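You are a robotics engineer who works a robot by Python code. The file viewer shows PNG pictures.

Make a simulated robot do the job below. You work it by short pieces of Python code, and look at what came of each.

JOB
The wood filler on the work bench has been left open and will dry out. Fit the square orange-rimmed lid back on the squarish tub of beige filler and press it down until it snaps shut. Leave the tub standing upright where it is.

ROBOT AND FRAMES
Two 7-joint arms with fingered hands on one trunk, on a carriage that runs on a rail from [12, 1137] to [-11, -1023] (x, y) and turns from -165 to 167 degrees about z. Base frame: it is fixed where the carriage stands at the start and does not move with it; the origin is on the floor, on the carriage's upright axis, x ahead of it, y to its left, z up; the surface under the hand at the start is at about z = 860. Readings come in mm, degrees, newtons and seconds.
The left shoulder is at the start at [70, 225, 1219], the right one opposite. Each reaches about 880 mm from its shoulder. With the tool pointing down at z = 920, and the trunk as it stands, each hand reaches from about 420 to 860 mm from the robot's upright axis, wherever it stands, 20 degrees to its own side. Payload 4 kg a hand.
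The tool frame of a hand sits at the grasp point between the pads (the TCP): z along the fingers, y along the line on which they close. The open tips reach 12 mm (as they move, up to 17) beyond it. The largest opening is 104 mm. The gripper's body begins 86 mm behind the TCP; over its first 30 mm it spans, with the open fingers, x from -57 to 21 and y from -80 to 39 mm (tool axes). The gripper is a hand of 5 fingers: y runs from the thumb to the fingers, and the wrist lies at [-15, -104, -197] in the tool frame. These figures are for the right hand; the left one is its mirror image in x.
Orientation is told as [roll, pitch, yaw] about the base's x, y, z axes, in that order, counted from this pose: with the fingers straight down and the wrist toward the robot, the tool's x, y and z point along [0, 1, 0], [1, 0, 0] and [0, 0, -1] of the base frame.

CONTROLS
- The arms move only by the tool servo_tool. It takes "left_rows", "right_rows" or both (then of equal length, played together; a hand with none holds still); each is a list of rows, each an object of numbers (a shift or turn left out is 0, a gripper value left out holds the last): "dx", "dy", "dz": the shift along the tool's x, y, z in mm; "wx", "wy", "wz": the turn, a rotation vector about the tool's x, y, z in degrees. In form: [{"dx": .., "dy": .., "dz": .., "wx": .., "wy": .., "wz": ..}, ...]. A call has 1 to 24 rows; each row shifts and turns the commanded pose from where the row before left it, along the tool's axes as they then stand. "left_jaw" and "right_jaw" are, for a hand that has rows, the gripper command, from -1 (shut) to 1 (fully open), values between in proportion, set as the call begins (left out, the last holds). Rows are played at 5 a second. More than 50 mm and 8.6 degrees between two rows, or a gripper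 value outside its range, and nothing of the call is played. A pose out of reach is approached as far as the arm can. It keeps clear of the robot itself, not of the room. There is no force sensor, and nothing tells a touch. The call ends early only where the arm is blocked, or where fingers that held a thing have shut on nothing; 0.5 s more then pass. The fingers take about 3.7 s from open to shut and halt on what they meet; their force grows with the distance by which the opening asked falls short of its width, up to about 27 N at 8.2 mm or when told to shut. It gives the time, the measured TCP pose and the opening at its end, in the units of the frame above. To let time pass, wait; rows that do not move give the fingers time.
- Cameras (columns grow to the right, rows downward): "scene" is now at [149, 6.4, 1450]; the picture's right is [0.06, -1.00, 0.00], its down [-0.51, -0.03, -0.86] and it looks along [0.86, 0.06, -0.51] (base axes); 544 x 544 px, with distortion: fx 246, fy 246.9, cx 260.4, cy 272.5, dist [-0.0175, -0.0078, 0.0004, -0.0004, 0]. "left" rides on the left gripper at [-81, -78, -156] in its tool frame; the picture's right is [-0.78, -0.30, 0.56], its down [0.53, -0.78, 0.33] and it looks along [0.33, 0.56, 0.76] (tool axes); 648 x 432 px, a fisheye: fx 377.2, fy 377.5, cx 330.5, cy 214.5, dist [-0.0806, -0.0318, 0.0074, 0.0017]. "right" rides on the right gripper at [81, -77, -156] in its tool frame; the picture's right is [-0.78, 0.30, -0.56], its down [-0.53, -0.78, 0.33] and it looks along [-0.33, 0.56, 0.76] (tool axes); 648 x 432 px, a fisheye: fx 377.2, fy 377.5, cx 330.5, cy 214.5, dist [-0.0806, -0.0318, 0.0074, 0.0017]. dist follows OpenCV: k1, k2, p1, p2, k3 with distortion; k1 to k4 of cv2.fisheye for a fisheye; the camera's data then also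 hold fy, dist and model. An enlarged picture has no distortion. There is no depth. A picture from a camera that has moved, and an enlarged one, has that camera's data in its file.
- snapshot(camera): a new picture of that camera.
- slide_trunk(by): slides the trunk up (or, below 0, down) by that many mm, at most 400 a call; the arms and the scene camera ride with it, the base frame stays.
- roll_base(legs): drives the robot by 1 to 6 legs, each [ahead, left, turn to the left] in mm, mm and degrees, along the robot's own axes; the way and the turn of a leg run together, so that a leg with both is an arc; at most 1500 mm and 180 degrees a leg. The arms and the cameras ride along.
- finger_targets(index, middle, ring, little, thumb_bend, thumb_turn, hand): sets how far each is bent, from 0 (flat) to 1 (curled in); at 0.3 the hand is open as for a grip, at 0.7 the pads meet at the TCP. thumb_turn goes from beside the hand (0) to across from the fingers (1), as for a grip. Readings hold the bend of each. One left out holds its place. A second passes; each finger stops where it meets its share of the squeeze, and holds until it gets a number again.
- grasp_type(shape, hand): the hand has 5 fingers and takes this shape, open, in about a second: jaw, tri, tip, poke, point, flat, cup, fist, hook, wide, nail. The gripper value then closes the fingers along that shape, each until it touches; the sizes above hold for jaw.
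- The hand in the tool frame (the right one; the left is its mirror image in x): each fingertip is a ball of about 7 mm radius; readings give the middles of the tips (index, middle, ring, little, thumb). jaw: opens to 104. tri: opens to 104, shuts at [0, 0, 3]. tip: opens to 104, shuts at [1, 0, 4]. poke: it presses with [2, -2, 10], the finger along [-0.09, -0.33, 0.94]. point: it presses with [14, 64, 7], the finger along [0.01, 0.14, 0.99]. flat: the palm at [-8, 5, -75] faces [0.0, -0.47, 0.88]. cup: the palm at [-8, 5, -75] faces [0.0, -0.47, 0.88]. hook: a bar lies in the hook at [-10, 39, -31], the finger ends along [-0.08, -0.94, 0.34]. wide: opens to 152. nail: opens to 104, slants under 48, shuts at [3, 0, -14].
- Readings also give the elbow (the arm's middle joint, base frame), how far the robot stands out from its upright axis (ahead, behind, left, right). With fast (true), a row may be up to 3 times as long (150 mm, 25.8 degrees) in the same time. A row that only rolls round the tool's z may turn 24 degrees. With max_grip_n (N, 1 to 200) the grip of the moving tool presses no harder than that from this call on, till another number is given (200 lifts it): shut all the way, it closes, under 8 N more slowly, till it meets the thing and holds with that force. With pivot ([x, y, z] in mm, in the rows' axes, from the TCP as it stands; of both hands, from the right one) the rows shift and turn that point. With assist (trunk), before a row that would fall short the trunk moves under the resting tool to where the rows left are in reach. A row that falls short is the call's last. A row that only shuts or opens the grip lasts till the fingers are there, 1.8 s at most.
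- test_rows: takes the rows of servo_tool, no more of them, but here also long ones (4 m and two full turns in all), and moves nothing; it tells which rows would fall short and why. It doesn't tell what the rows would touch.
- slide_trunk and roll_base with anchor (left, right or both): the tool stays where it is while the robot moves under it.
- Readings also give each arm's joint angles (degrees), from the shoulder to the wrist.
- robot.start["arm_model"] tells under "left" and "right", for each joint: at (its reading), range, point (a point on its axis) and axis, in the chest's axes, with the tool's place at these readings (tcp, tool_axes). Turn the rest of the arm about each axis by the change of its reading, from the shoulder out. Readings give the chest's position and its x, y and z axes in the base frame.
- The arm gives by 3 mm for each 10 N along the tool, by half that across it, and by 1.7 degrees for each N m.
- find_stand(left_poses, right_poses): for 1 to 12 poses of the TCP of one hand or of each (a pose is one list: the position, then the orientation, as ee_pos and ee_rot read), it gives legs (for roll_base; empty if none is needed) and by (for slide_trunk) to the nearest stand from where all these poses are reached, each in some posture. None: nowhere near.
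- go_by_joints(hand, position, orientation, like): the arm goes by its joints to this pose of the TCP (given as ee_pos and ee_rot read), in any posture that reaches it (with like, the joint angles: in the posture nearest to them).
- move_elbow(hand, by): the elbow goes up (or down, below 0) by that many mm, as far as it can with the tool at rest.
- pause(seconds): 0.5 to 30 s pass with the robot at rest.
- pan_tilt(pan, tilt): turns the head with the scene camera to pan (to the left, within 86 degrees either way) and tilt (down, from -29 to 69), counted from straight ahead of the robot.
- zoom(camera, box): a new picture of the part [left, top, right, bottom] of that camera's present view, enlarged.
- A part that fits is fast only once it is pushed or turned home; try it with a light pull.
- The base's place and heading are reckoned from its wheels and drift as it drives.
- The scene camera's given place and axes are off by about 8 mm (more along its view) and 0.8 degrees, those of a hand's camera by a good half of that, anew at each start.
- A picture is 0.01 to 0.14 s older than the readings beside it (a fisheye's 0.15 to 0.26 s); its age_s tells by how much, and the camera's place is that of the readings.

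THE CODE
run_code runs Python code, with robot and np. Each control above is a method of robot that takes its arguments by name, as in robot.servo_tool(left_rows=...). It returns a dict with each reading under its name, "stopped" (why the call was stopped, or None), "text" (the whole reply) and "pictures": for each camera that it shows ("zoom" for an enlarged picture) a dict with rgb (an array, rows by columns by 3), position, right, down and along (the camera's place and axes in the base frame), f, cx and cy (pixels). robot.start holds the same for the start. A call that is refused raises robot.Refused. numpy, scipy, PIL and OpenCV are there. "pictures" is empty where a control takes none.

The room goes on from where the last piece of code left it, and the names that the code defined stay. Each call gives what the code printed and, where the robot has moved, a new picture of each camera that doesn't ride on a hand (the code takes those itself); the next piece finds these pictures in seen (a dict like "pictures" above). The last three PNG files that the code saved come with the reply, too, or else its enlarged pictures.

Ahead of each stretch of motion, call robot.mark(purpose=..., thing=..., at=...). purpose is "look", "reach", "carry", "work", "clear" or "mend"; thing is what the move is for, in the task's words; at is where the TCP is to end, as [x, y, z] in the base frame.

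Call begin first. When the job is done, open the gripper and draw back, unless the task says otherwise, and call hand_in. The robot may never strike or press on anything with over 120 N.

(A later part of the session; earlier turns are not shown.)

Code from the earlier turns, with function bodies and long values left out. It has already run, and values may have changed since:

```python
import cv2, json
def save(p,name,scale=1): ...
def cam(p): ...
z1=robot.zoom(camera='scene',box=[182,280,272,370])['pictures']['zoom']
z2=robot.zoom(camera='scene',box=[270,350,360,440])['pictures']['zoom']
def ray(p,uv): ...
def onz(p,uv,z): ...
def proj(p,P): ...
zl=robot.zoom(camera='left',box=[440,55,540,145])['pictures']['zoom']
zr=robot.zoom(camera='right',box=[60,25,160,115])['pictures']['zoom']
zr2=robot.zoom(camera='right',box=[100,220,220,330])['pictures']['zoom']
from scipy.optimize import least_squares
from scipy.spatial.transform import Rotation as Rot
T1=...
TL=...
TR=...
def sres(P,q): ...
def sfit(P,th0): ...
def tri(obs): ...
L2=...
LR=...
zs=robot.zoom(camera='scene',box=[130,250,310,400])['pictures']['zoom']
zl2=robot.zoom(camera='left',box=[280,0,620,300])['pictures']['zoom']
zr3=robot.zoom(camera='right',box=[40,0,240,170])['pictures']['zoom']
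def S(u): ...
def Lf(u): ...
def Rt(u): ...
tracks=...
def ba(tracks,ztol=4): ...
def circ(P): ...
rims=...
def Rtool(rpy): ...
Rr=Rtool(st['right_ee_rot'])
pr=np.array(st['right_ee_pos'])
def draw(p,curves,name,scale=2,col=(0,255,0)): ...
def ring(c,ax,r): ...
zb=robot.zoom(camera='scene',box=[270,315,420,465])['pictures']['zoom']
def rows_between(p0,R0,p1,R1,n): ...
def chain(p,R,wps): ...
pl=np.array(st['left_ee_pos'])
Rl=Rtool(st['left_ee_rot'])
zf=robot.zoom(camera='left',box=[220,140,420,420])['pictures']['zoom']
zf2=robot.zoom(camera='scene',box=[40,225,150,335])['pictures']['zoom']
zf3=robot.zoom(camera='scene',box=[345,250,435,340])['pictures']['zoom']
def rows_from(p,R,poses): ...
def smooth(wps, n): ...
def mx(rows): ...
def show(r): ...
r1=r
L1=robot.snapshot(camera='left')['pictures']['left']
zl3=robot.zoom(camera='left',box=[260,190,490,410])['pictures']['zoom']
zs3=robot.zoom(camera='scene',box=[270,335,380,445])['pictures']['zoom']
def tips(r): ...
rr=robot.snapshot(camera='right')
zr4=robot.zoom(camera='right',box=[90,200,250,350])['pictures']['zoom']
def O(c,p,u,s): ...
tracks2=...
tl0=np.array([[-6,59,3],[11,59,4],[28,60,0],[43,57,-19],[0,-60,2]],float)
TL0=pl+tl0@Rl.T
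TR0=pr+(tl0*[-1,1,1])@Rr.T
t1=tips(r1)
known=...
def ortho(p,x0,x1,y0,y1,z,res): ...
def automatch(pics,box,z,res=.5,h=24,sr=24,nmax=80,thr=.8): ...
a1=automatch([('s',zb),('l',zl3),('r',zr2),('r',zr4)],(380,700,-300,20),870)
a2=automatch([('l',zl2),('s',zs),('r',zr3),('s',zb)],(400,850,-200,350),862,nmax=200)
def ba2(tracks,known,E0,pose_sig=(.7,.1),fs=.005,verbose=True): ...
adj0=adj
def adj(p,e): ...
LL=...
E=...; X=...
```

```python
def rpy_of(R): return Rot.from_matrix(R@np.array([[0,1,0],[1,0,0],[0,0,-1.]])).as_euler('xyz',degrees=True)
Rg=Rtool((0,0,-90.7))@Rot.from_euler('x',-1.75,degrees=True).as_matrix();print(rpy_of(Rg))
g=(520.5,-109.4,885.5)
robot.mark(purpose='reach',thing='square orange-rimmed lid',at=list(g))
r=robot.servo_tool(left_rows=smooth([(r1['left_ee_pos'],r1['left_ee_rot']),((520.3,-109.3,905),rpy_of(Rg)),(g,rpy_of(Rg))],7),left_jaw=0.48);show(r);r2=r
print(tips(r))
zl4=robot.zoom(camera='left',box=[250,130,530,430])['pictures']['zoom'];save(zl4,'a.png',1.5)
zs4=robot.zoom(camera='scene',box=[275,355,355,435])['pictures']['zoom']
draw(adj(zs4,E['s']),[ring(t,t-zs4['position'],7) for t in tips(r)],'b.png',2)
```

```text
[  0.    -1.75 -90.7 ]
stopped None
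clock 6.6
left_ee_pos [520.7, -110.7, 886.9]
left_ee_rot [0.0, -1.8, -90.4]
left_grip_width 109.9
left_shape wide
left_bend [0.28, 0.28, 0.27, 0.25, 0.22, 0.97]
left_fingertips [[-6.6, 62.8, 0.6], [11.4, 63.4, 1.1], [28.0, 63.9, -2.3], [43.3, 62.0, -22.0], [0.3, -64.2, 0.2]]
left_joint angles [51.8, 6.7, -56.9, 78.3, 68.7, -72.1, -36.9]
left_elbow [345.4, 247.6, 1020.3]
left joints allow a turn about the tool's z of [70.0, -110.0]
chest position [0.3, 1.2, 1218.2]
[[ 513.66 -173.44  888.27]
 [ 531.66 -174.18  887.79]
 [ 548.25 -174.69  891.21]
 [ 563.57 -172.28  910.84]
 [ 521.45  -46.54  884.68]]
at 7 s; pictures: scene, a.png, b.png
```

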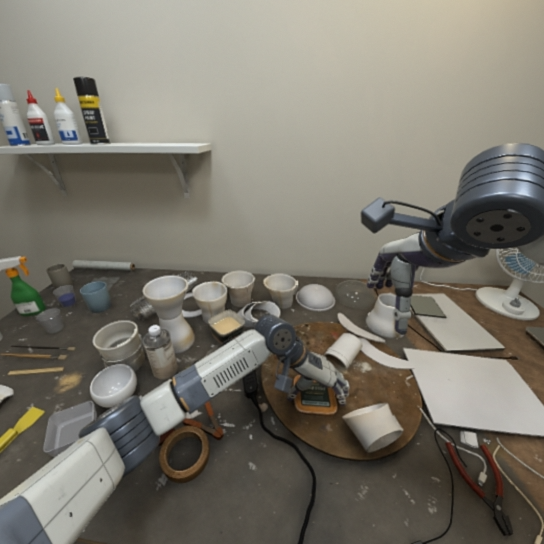

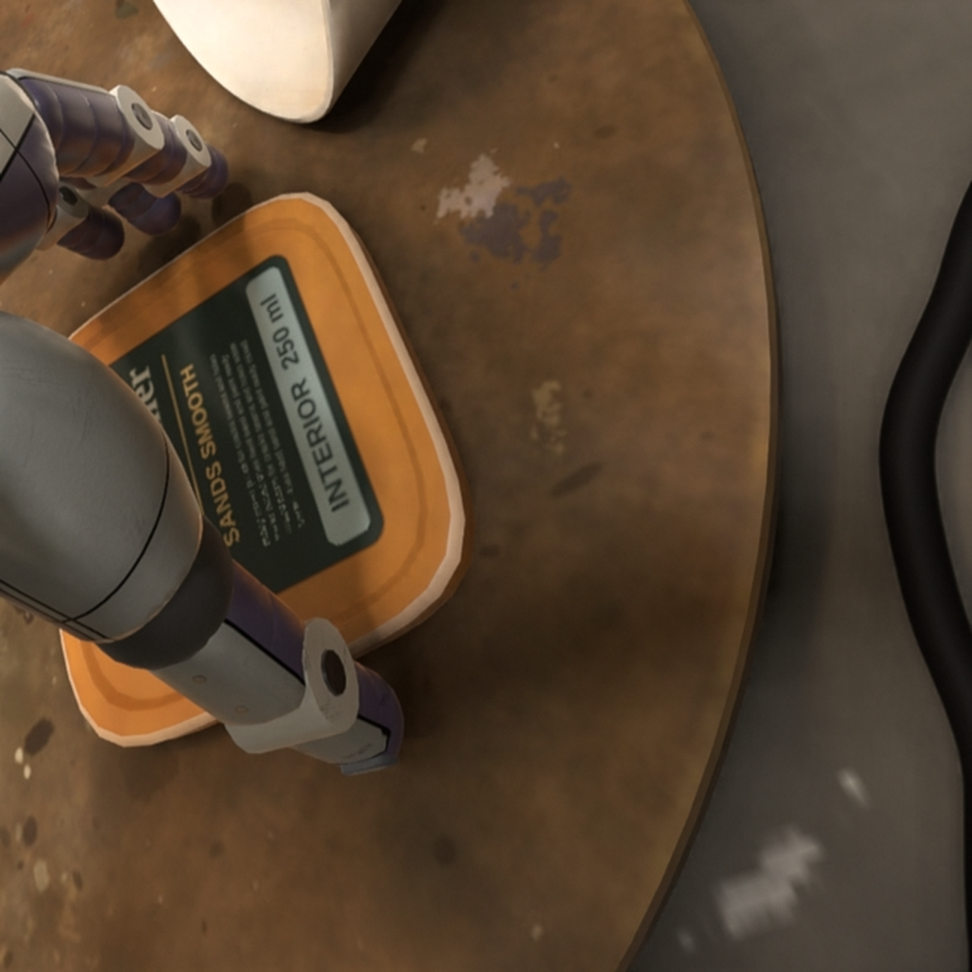

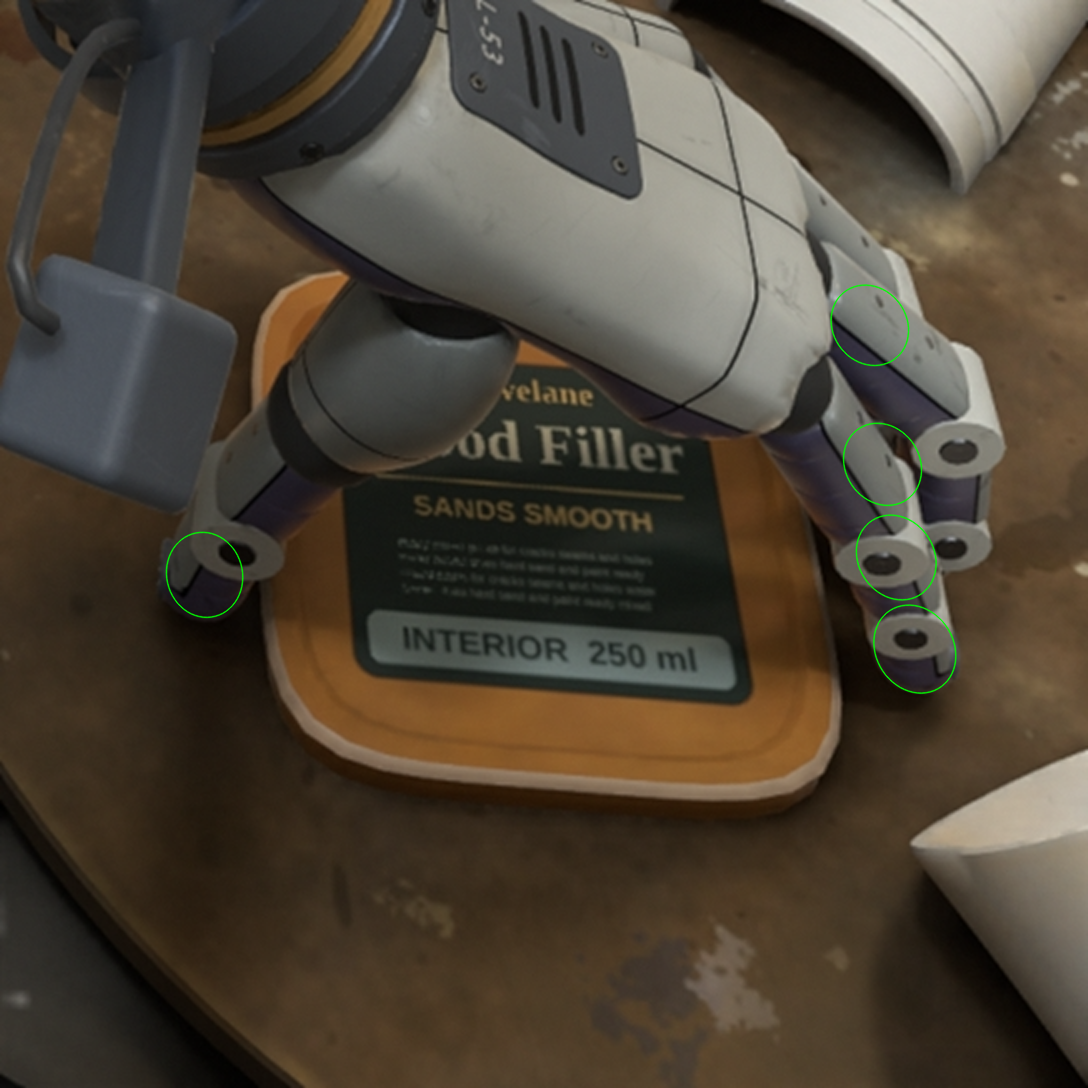

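```python
a3=automatch([('l',zl4),('s',zb),('l',zl3),('r',zr2)],(380,700,-300,20),881,nmax=150);print(len(a3))
t2=tips(r2)
known+=[(O('s',zs4,(205,576),2),t2[4]),(O('s',zs4,(915,649),2),t2[0]),(O('l',zl4,(155,209),1.5),t2[1]),(O('l',zl4,(99,234),1.5),t2[2]),(O('l',zl4,(202,172),1.5),t2[0])]
E,X=ba2(tracks2+a1+a2+a3,known,E)
print(np.sort(X[-len(a3):,2]))
# label model: lid-top points in the lid's frame
def pnp(p,pts,uv,R0=np.eye(3),t0=np.zeros(3)):
    f=lambda v:(proj(p,(Rot.from_rotvec(np.radians(v[3:])).as_matrix()@R0@pts.T).T+t0+v[:3])-uv).ravel()
    r=least_squares(f,np.zeros(6),loss='soft_l1');return r.x,np.median(np.abs(r.fun))
pts=X[-len(a3):];uv=np.array([t[0][2] for t,_ in a3]);ok=np.array([len(t)>2 for t,_ in a3])&(abs(pts[:,2]-881)<7)
c0=np.array(r2['left_ee_pos']);print(pnp(adj(zl4,E['l']),pts[ok]-c0,uv[ok],t0=c0))
```

```text
36
cost 294.2100870632629 
 [[ -1.37  -4.6   -3.29   0.34   0.26  -0.38  -0.04]
 [  0.37   0.   -10.59   0.14   0.26  -0.16   0.12]
 [  1.5   -9.12  -1.67   0.17   0.06   0.28  -0.1 ]] sd [[1.33 1.02 1.27 0.1  0.12 0.06 0.21]
 [0.6  0.71 1.17 0.13 0.11 0.1  0.3 ]
 [0.96 0.93 1.53 0.1  0.15 0.09 0.27]] 
poses [[ 0.29 -0.26  1.03  0.1  -0.07  0.1 ]
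 [ 0.19  1.05 -0.59 -0.09  0.17 -0.2 ]
 [-0.47 -0.57 -0.34  0.01 -0.02  0.02]] 
median res 0.06775979972472441 known [0.5  0.69 0.79 0.64 1.2  0.9  1.19 0.34 0.37 0.5  0.15 1.08 1.18 1.33
 1.52 1.89 0.5  0.24 0.56 1.39 1.23]
[874.38 875.18 875.46 875.72 875.85 875.88 875.89 875.9  876.06 876.11
 876.22 876.22 876.39 876.43 878.12 879.38 879.49 880.65 882.57 882.61
 883.18 883.3  883.4  883.44 883.46 883.47 883.53 883.56 883.59 883.6
 883.66 883.7  883.77 883.93 885.21 888.92]
(array([-0.11,  0.55, -0.59, -0.01,  0.25, -0.12]), np.float64(0.11497340040872928))
at 7 s; pictures: none, as the robot has not moved
```

```python
robot.mark(purpose='reach',thing='square orange-rimmed lid',at=[520.7,-110,883.4])
r=robot.servo_tool(left_rows=[dict(dy=-0.8,dz=3.5,wx=1.2)]);print(r['left_ee_pos'],r['left_ee_rot']);print(tips(r))
r=robot.servo_tool(left_rows=[{}],left_jaw=-1,max_grip_n=14);show(r);r3=r
print(tips(r))
zl5=robot.zoom(camera='left',box=[250,130,530,430])['pictures']['zoom'];save(zl5,'a.png',1.5)
zs5=robot.zoom(camera='scene',box=[275,355,355,435])['pictures']['zoom']
draw(adj(zs5,E['s']),[ring(t,t-zs5['position'],7) for t in tips(r)],'b.png',2)
```

```text
[522.9, -112.4, 884.4] [-0.1, -0.8, -90.4]
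[[ 515.86 -175.15  884.69]
 [ 533.86 -175.89  884.17]
 [ 550.46 -176.46  887.54]
 [ 565.21 -174.09  906.48]
 [ 523.65  -48.21  883.3 ]]
stopped None
clock 9.4
left_ee_pos [521.6, -109.9, 887.1]
left_ee_rot [0.1, -0.7, -90.7]
left_grip_width 96.7
left_shape wide
left_bend [0.32, 0.32, 0.33, 0.37, 0.32, 0.97]
left_fingertips [[-6.7, 57.3, 3.5], [12.3, 55.4, 4.2], [27.7, 56.0, -0.2], [41.7, 50.1, -16.7], [-0.2, -57.6, 2.4]]
left_joint angles [52.4, 6.4, -57.4, 78.0, 68.3, -72.7, -36.6]
left_elbow [344.1, 244.8, 1020.7]
left joints allow a turn about the tool's z of [70.0, -110.0]
chest position [-0.2, 0.6, 1219.5]
[[ 514.21 -167.15  884.29]
 [ 533.23 -165.49  883.6 ]
 [ 548.61 -166.23  888.03]
 [ 562.66 -160.3   904.48]
 [ 522.11  -52.34  884.  ]]
at 9 s; pictures: scene, a.png, b.png
```

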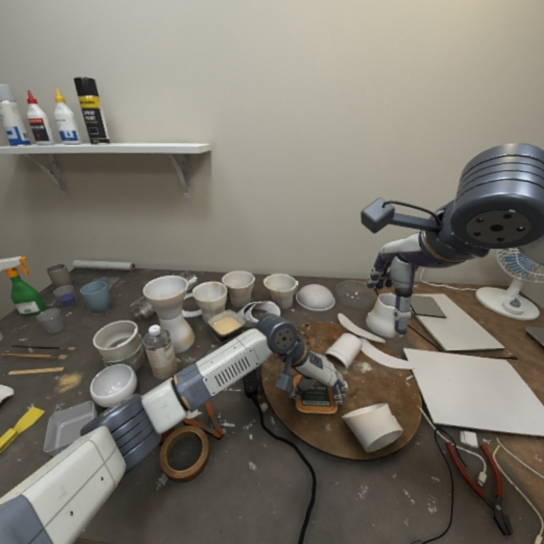

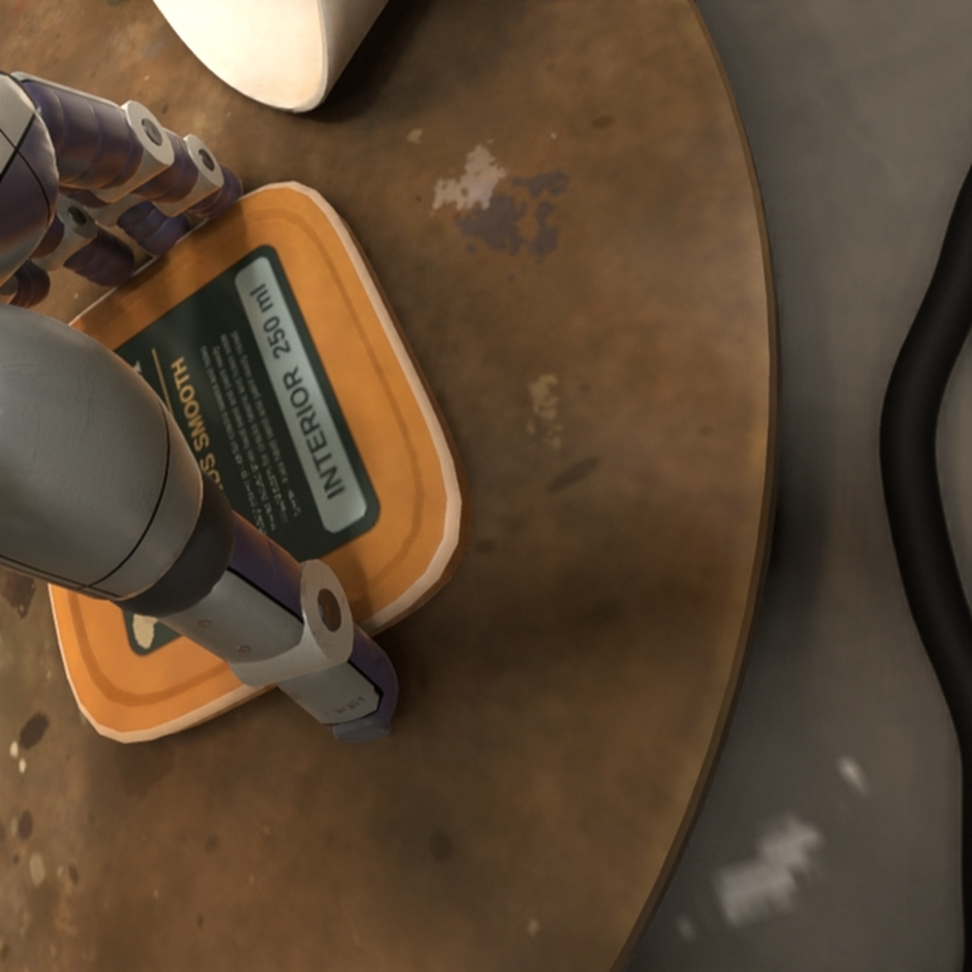

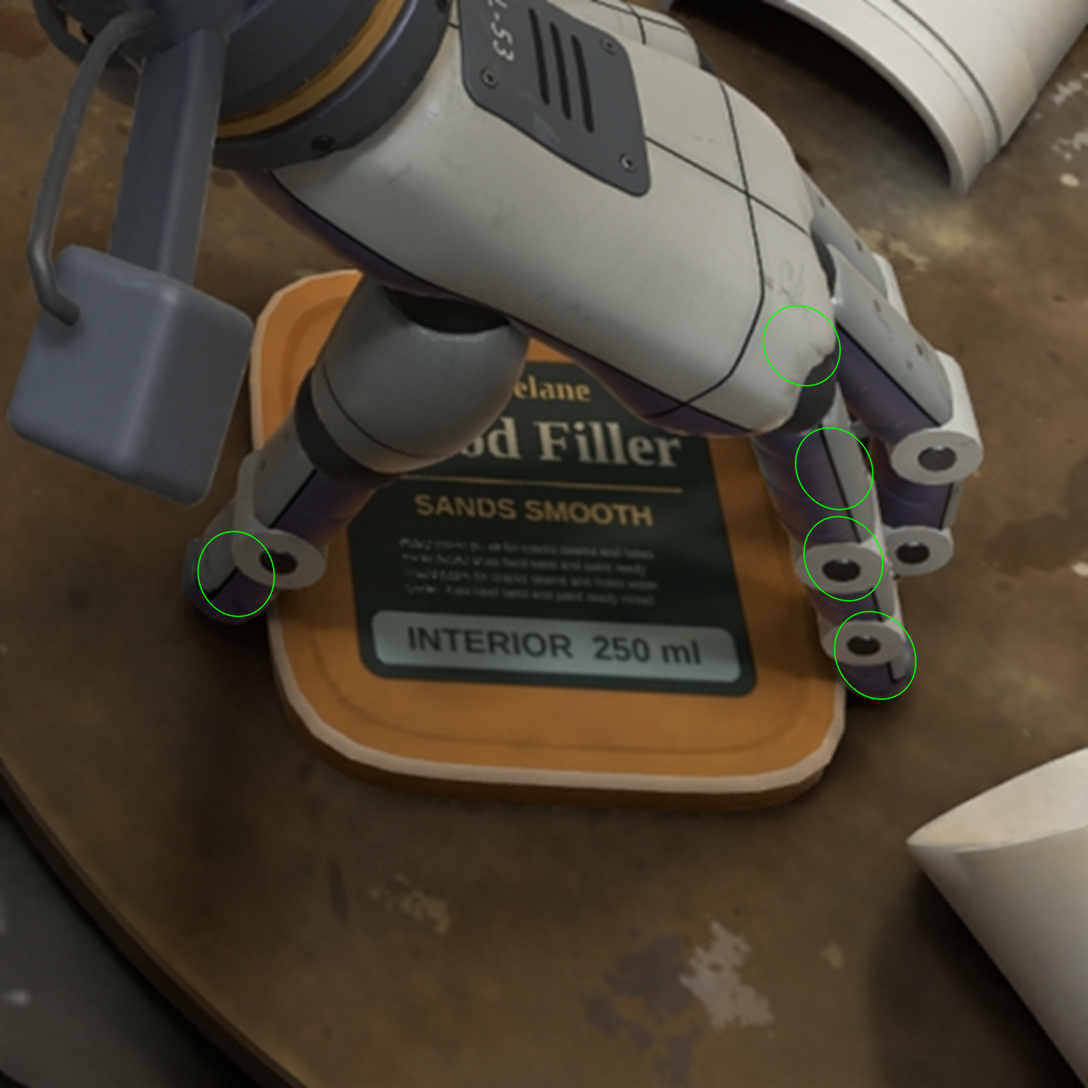

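```python
robot.mark(purpose='carry',thing='square orange-rimmed lid',at=[521.6,-110,935])
r=robot.servo_tool(left_rows=[dict(dz=-5),dict(dz=-8),dict(dz=-12),dict(dz=-14),dict(dz=-12)]);show(r);r4=r
zl6=robot.zoom(camera='left',box=[250,130,530,430])['pictures']['zoom'];save(zl6,'a.png',1.5)
zs6=robot.zoom(camera='scene',box=[280,345,360,425])['pictures']['zoom'];save(zs6,'b.png',2)
```

```text
stopped None
clock 10.8
left_ee_pos [520.9, -109.7, 934.0]
left_ee_rot [0.0, -0.6, -90.6]
left_grip_width 99.3
left_shape wide
left_bend [0.32, 0.33, 0.33, 0.38, 0.31, 0.98]
left_fingertips [[-6.3, 56.4, 3.7], [11.0, 55.9, 3.0], [28.6, 55.7, -0.5], [41.7, 50.3, -14.7], [0.0, -58.6, 1.9]]
left_joint angles [56.0, 6.3, -55.6, 81.0, 69.7, -77.1, -32.5]
left_elbow [357.1, 246.0, 1036.8]
left joints allow a turn about the tool's z of [80.0, -110.0]
chest position [0.3, 0.4, 1219.5]
at 11 s; pictures: scene, a.png, b.png
```

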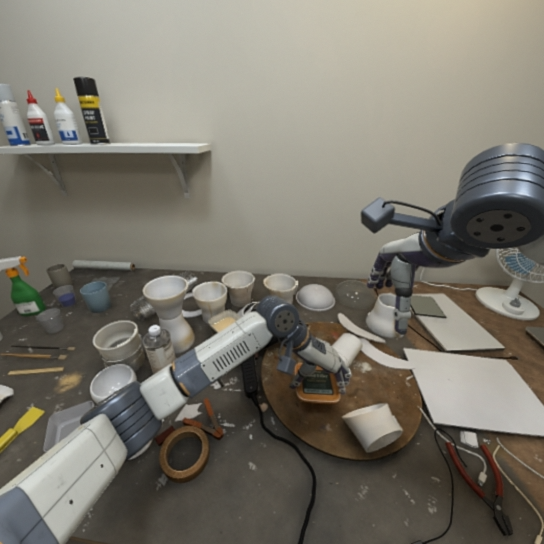

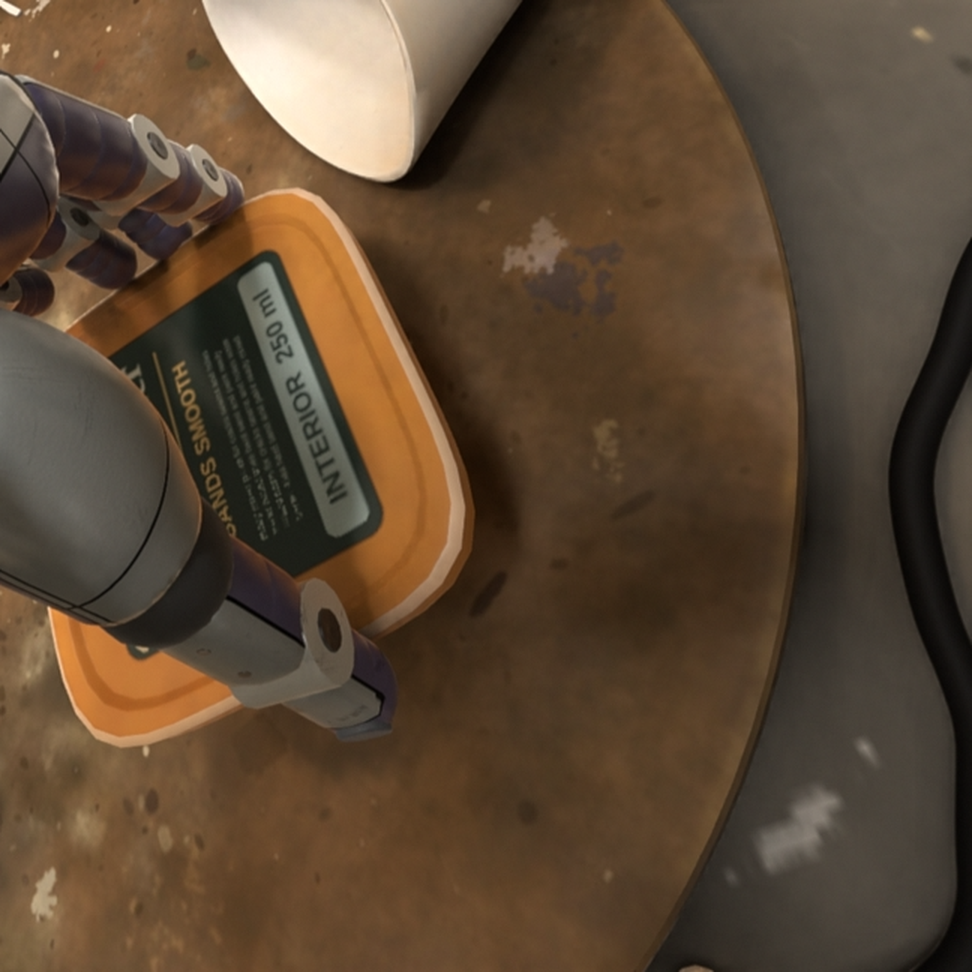

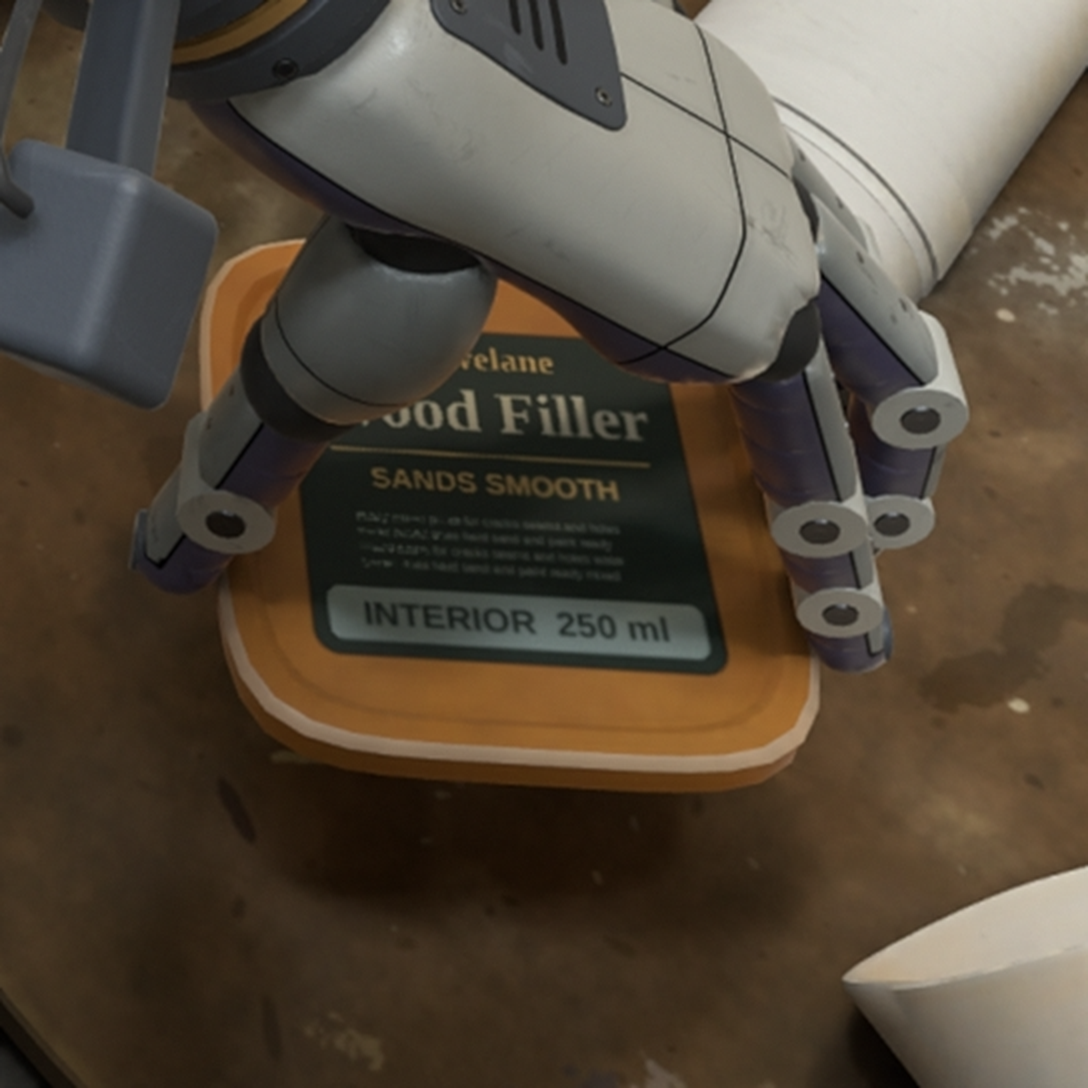

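```python
ZT=884.3
ref=adj(zl3,E['l']);q,_=sfit(onz(ref,LL,ZT-1.2),0);print('lid model',q)
lidc=np.array([q[0],q[1],ZT]);lidR=Rot.from_euler('z',q[2],degrees=True).as_matrix();LA=(q[3]+q[4])/2
def inframe(p,R,t):
    q=dict(p);q['position']=R.T@(p['position']-t)
    for k in('right','down','along'):q[k]=R.T@p[k]
    return q
def hp(im):
    g=np.log(cv2.cvtColor(im,cv2.COLOR_RGB2GRAY).astype(np.float32)+10);return cv2.GaussianBlur(g,(0,0),1.5)-cv2.GaussianBlur(g,(0,0),8)
RES=.25;M0,_=ortho(inframe(ref,lidR,lidc),-70,70,-70,70,0,RES);G0=hp(M0)
def sell(a,n=4.8,N=120):
    t=np.linspace(0,2*np.pi,N);c,s=np.cos(t),np.sin(t);r=a/(abs(c)**n+abs(s)**n)**(1/n);return np.stack([r*c,r*s,0*t],1)
def lidmatch(p,R,t,h=20,sr=20,thr=.8):
    g=hp(ortho(inframe(p,R,t),-70,70,-70,70,0,RES)[0]);P=[];U=[]
    for x in (-28,-22,-14,-6,0,8,15,22,28):
        for y in np.linspace(-31,31,9):
            v=int(round((70-x)/RES));u=int(round((70-y)/RES));T=G0[v-h:v+h+1,u-h:u+h+1]
            gy,gx=np.gradient(T);ev=np.linalg.eigvalsh(np.cov(gx.ravel(),gy.ravel()))
            if ev[0]<.15*ev[1]: continue
            s=cv2.matchTemplate(g[v-h-sr:v+h+sr+1,u-h-sr:u+h+sr+1],T,cv2.TM_CCOEFF_NORMED);j,i=np.unravel_index(s.argmax(),s.shape)
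            if s[j,i]<thr or min(i,j)==0 or max(i,j)==2*sr: continue
            di=.5*(s[j,i-1]-s[j,i+1])/(s[j,i-1]-2*s[j,i]+s[j,i+1]);dj=.5*(s[j-1,i]-s[j+1,i])/(s[j-1,i]-2*s[j,i]+s[j+1,i])
            P.append([70-v*RES,70-u*RES,0]);U.append(proj(p,t+R@[70-(v+j+dj-sr)*RES,70-(u+i+di-sr)*RES,0])[0])
    return np.array(P),np.array(U)
def lidpose(ps,R,t,level=False):
    for it in range(3):
        ms=[lidmatch(p,R,t) for p in ps]
        def f(v):
            R2=Rot.from_rotvec(np.radians(v[3:6])).as_matrix()@R
            out=[np.cross(P@R2.T+t+v[:3]-p['position'],ray(p,U)).ravel() for p,(P,U) in zip(ps,ms) if len(P)]
            if level: out.append(R2[:2,2]*1e3)
            return np.concatenate(out)
        r=least_squares(f,np.zeros(6),loss='soft_l1',f_scale=.1);R=Rot.from_rotvec(np.radians(r.x[3:])).as_matrix()@R;t=t+r.x[:3]
    print('n',[len(m[0]) for m in ms],'res',round(np.median(abs(r.fun)),3),'t',t,'rpy',Rot.from_matrix(R).as_euler('xyz',degrees=True));return R,t
lidpose([adj(zl4,E['l'])],lidR,lidc);lidpose([adj(zs4,E['s'])],lidR,lidc);lidpose([adj(zl5,E['l'])],lidR,lidc)
Rh,th=lidpose([adj(zl6,E['l'])],lidR,lidc+[0,0,48]);lidpose([adj(zs6,E['s'])],lidR,lidc+[0,0,48]);lidpose([adj(zl6,E['l']),adj(zs6,E['s'])],lidR,lidc+[0,0,48])
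R4=Rtool(r4['left_ee_rot']);lid_t=R4.T@(th-r4['left_ee_pos']);lid_R=R4.T@Rh;print(lid_t)
for k,v in rims.items():
    best=min(range(870,1150,1),key=lambda z:np.std([circ(onz(adj(p,E[c]),u,z))[:2] for c,p,u in v],0).sum())
    print(k,best,[circ(onz(adj(p,E[c]),u,best)) for c,p,u in v])
```

```text
lid model [ 538.98 -110.74   -0.79   52.3    52.26    4.83]
n [39] res 0.006 t [ 538.54 -108.42  883.05] rpy [ 0.22  0.28 -0.58]
n [52] res 0.006 t [ 538.13 -108.97  884.39] rpy [ 0.06  0.18 -0.6 ]
n [30] res 0.009 t [ 539.26 -106.73  886.12] rpy [0.23 0.01 0.73]
n [35] res 0.012 t [ 538.79 -106.29  934.49] rpy [ 0.59 -1.47  0.9 ]
n [53] res 0.008 t [ 538.34 -108.28  932.22] rpy [ 0.61 -1.43  0.87]
n [34, 53] res 0.109 t [ 541.24 -109.12  928.56] rpy [-0.88 -0.91  0.6 ]
[17.86 -3.59 -0.53]
cup 972 [array([840.86, 222.61,  58.88]), array([837.93, 222.42,  57.28]), array([839.7 , 222.4 ,  57.31])]
vase 1063 [array([720.8 , 313.73,  61.46]), array([718.25, 313.77,  61.23])]
ring 896 [array([836.37,  30.63,  56.43]), array([834.33,  31.9 ,  56.54]), array([835.66,  31.51,  56.04])]
at 11 s; pictures: none, as the robot has not moved
```

```python
U=np.array([-1,1,0])/2**.5;V=np.array([1,1,0])/2**.5
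tub=np.array([750,152,917.5]);tubyaw=45.1
lid_t=np.array([17.7,-2.0,0.3])
Rp=Rot.from_euler('z',tubyaw,degrees=True).as_matrix()@lid_R.T;print(rpy_of(Rp))
def tcp_for(c): return np.array(c)-Rp@lid_t
vase=ring([719.5,313.7,1063],[0,0,1],62);cup=ring([839.5,222.5,972],[0,0,1],58.5)
def clear(p,R):
    w=p+R@[15,-104,-197];a=R@[0,.6,.8];d=vase-w;t=np.clip(d@a,0,85)
    return 'flange',round(np.linalg.norm(d-t[:,None]*a,axis=1).min()-35,1),'wrist',round(np.linalg.norm(d,axis=1).min()-47,1)
pre=tcp_for(tub-35*U-10*V+[0,0,55]);fin=tcp_for(tub+[0,0,1.5]);print(pre,fin,clear(pre,Rp),clear(fin,Rp),clear(fin-[0,0,5],Rp))
rows=smooth([(r4['left_ee_pos'],r4['left_ee_rot']),((600,-45,985),(0,-.3,-73)),(pre,rpy_of(Rp))],14);print(mx(rows))
print(robot.test_rows(left_rows=rows)['text'])
print('gun top',tri([(adj(zs,E['s']),(672/2,634/2)),(adj(zl2,E['l']),(523/1.5,513/1.5)),(adj(zr3,E['r']),(573/1.5,707/1.5))]))
```

```text
[ -1.46  -1.23 -46.38]
[756.24 106.54 973.29] [738.56 138.36 919.79] ('flange', np.float64(63.7), 'wrist', np.float64(71.3)) ('flange', np.float64(12.0), 'wrist', np.float64(12.8)) ('flange', np.float64(10.0), 'wrist', np.float64(8.5))
(np.float64(31.07492714074774), np.float64(4.266846609195998))
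every row is in reach
left fingertips at the last pose, as now bent (base frame): [[792.0, 62.0, 970.0], [805.0, 74.0, 970.0], [816.0, 86.0, 973.0], [823.0, 100.0, 988.0], [718.0, 150.0, 970.0]]
gun top (array([659.4 ,  92.62, 928.33]), [0.3, 0.0, 0.3])
at 11 s; pictures: scene
```

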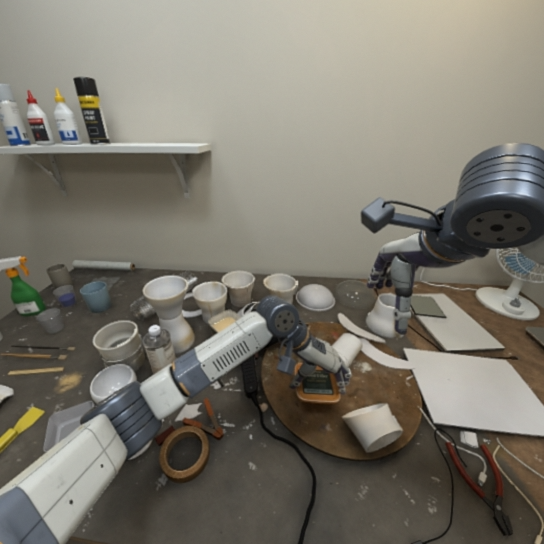

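```python
robot.mark(purpose='carry',thing='square orange-rimmed lid',at=[float(x) for x in pre])
r=robot.servo_tool(left_rows=rows);show(r);r5=r
L5=robot.snapshot(camera='left')['pictures']['left'];save(L5,'c.png',2)
zl7=robot.zoom(camera='left',box=[250,130,530,430])['pictures']['zoom'];save(zl7,'a.png',1.5)
zs7=robot.zoom(camera='scene',box=[135,215,305,385])['pictures']['zoom'];save(zs7,'b.png',2)
```

```text
stopped None
clock 14.0
left_ee_pos [758.6, 107.4, 972.2]
left_ee_rot [-1.4, -1.3, -46.6]
left_grip_width 99.4
left_shape wide
left_bend [0.32, 0.33, 0.33, 0.38, 0.31, 0.98]
left_fingertips [[-6.3, 56.4, 3.7], [11.0, 55.9, 3.0], [28.6, 55.7, -0.5], [41.7, 50.3, -14.7], [0.0, -58.6, 1.9]]
left_joint angles [70.4, 11.7, -42.6, 41.7, 64.7, -68.0, -31.2]
left_elbow [388.4, 282.6, 1119.2]
left joints allow a turn about the tool's z of [10.0, -110.0]
chest position [-0.1, 1.2, 1219.4]
at 14 s; pictures: scene, c.png, a.png, b.png
```

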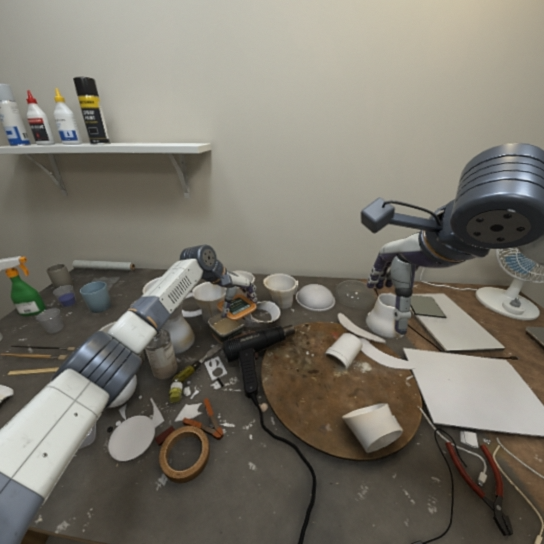

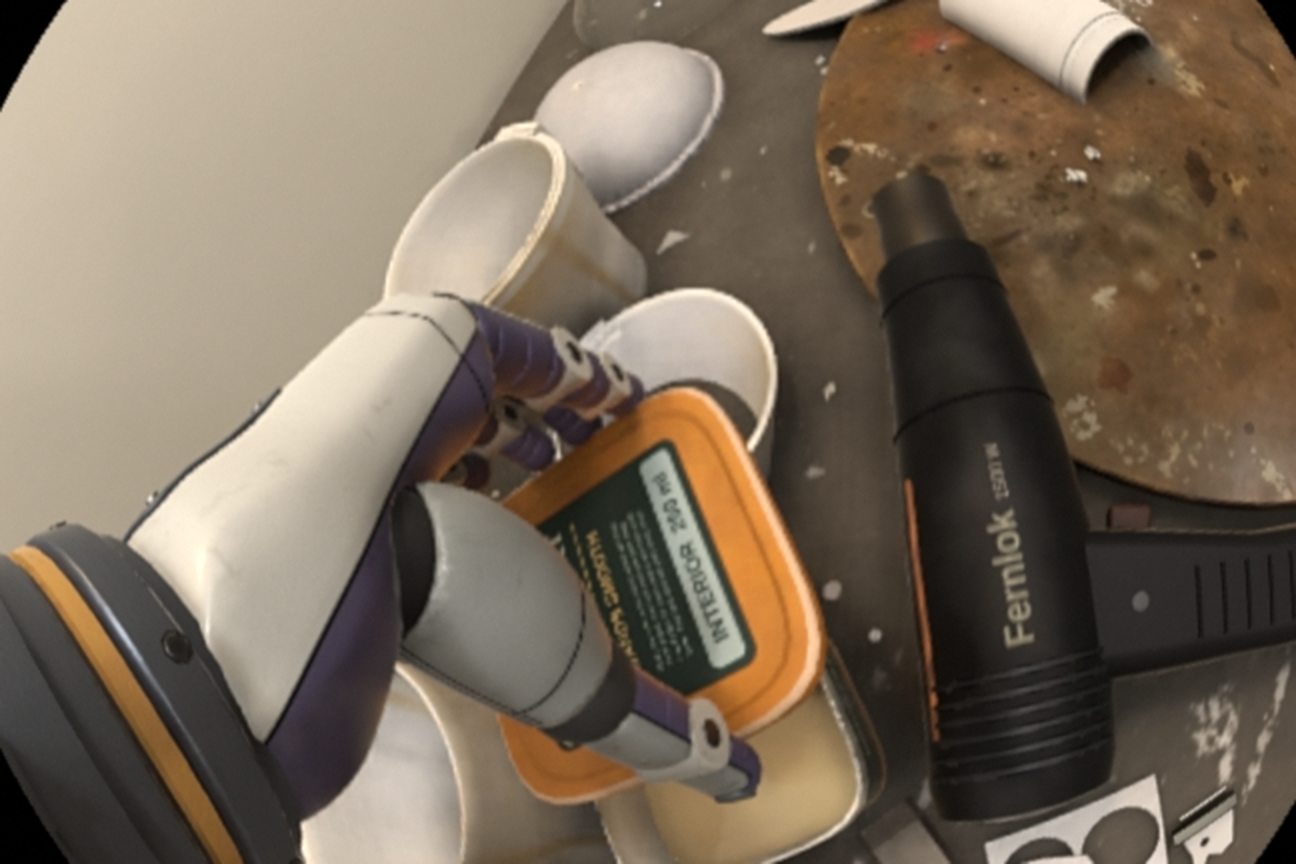

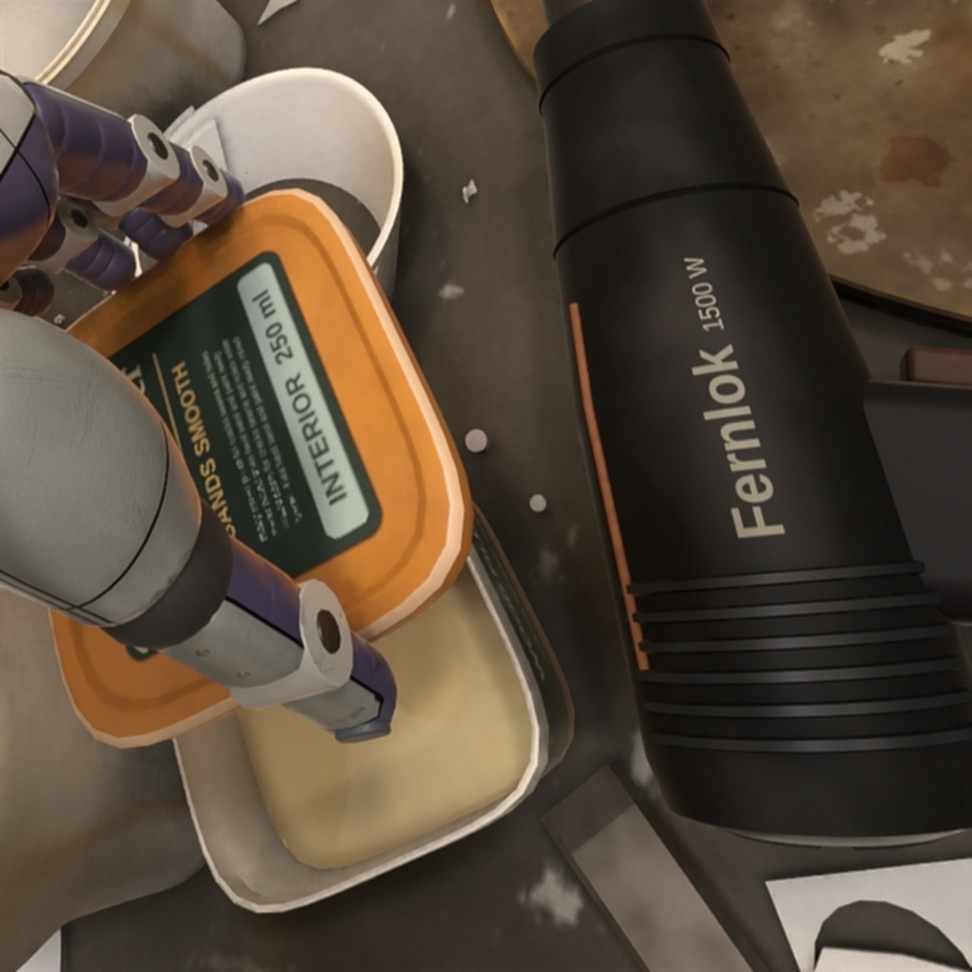

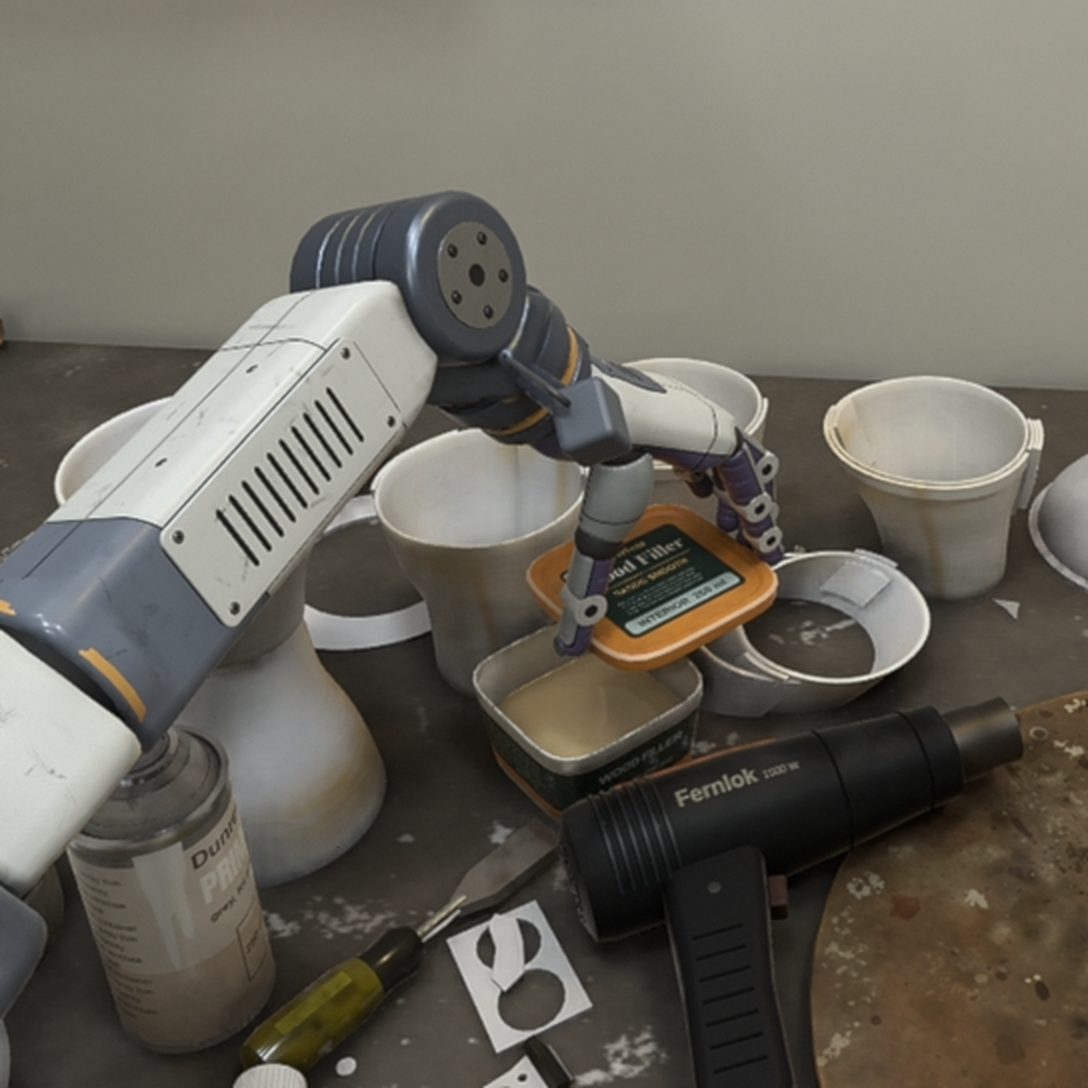

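```python
zl8=robot.zoom(camera='left',box=[400,40,640,430])['pictures']['zoom']
a4=automatch([('l',zl8),('s',zs),('l',zl2),('r',zr3),('s',zb)],(560,850,-200,250),872,nmax=150);print(len(a4))
tracks2+=[([O('l',zl7,(476,440),1.5),O('l',zl,(511,292),1),O('r',zr,(524,525),1)],None),([O('l',zl7,(538,503),1.5),O('l',zl,(522,366),1)],None),([O('l',L5,(1141,601),2),S((705,717)),Lf((596,542)),Rt((566,783))],None)]
E,X=ba2(tracks2+a1+a2+a3+a4,known,E,pose_sig=(1.1,.12),fs=.002)
T7=(np.array([(174,742),(186,790),(205,850),(219,883),(234,903),(258,913),(290,910),(350,888),(420,856),(480,826),(512,806),(530,786),(539,758),(539,725),(527,680),(501,615),(472,555)])+.5)/1.5-.5
for z in (912,915,918):
    for c,p,T in (('s',z1,T1),('l',zl,TL),('r',zr,TR)): print('  tub',z,*sfit(onz(adj(p,E[c]),T,z),45))
    P=onz(adj(zl7,E['l']),T7,z);rr=least_squares(lambda q:sres(P,[*q[:3],q[3],q[3],4.8]),[750,152,45,48]);print('  now',rr.x,rr.fun.std())
for z in (883,885):
    for c,p,T in (('s',z2,L2),('r',zr2,LR),('l',zl3,LL)): print(' lid',z,*sfit(onz(adj(p,E[c]),T,z),0))
R5=Rtool(r5['left_ee_rot']);g0=np.array(r5['left_ee_pos'])+R5@lid_t
Rh,th=lidpose([adj(zl7,E['l'])],R5@lid_R,g0)
zs8=robot.zoom(camera='scene',box=[195,275,275,355])['pictures']['zoom'];zr8=robot.zoom(camera='right',box=[70,0,180,100])['pictures']['zoom']
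lidpose([adj(zs8,E['s'])],Rh,th)
def sq(c,yaw,a): return sell(a)@Rot.from_euler('z',yaw,degrees=True).as_matrix().T+c
zl9=robot.zoom(camera='left',box=[290,310,450,432])['pictures']['zoom']
draw(adj(zl9,E['l']),[sq([rr.x[0],rr.x[1],918],rr.x[2],rr.x[3])],'a.png',1.7)
draw(adj(zs8,E['s']),[sq([rr.x[0],rr.x[1],918],rr.x[2],rr.x[3]),sell(LA)@Rh.T+th],'b.png',2);save(zr8,'c.png',1.5)
```

```text
78
cost 769.9972221613713 
 [[ -0.48  -4.82  -3.56   0.31   0.16  -0.34   0.12]
 [  0.38  -0.79 -10.61   0.15   0.42  -0.09  -0.37]
 [  1.9   -9.25  -1.08   0.15  -0.11   0.27  -0.13]] sd [[1.34 1.02 0.99 0.1  0.12 0.06 0.14]
 [0.77 0.87 1.22 0.13 0.13 0.11 0.17]
 [0.88 0.89 1.09 0.1  0.13 0.08 0.16]] 
poses [[ 0.22  0.19  2.55  0.01 -0.17  0.05]
 [-0.2   1.79 -0.5  -0.09  0.12 -0.35]
 [ 8.17 -3.39 -0.57  0.33  0.47  0.28]
 [-0.89 -0.2  -0.61 -0.06 -0.06 -0.07]] 
median res 0.08049854218777283 known [0.53 0.7  0.77 0.52 1.26 0.84 1.25 0.43 0.48 0.38 0.4  0.77 1.4  1.06
 1.48 1.97 0.46 0.53 0.81 1.62 1.4 ]
  tub 912 [756.04 154.36  44.98  48.43  47.93   4.8 ] 0.5791329130692094
  tub 912 [752.72 148.69  45.14  48.35  49.1    4.72] 0.25830862799424303
  tub 912 [753.52 155.37  44.92  48.85  47.85   4.99] 0.45078667942576306
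  now [760.25 162.13  46.23  49.67] 0.24936164869800406
  tub 915 [752.68 153.54  44.98  48.16  47.67   4.8 ] 0.5759389191249867
  tub 915 [750.37 149.49  45.14  47.98  48.72   4.72] 0.25634986136489046
  tub 915 [751.33 153.72  44.92  48.53  47.53   4.99] 0.44784129465280714
  now [758.66 161.51  46.23  49.01] 0.24603097442155075
  tub 918 [749.33 152.73  44.98  47.89  47.41   4.8 ] 0.5727449251846255
  tub 918 [748.01 150.29  45.14  47.62  48.35   4.72] 0.2543910947149718
  tub 918 [749.14 152.08  44.92  48.21  47.22   4.99] 0.44489590989049166
  now [757.07 160.89  46.23  48.34] 0.24270030019058098
 lid 883 [ 538.2  -108.67   -0.64   52.34   51.79    4.9 ] 0.3168858697913586
 lid 883 [ 537.83 -108.2    -0.34   51.93   52.55    4.75] 0.2921212274724988
 lid 883 [ 538.09 -110.95   -0.9    52.45   52.43    4.83] 0.1860494465664953
 lid 885 [ 536.84 -108.27   -0.64   52.15   51.61    4.9 ] 0.31577972994285947
 lid 885 [ 537.34 -108.16   -0.34   51.72   52.33    4.75] 0.2909243660739842
 lid 885 [ 537.1  -110.15   -0.9    51.96   51.94    4.83] 0.1843076431724275
n [35] res 0.014 t [770.27 122.18 972.8 ] rpy [ 0.13  0.19 44.62]
n [54] res 0.017 t [771.24 121.33 968.16] rpy [ 0.09 -0.03 44.83]
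at 14 s; pictures: a.png, b.png, c.png
```

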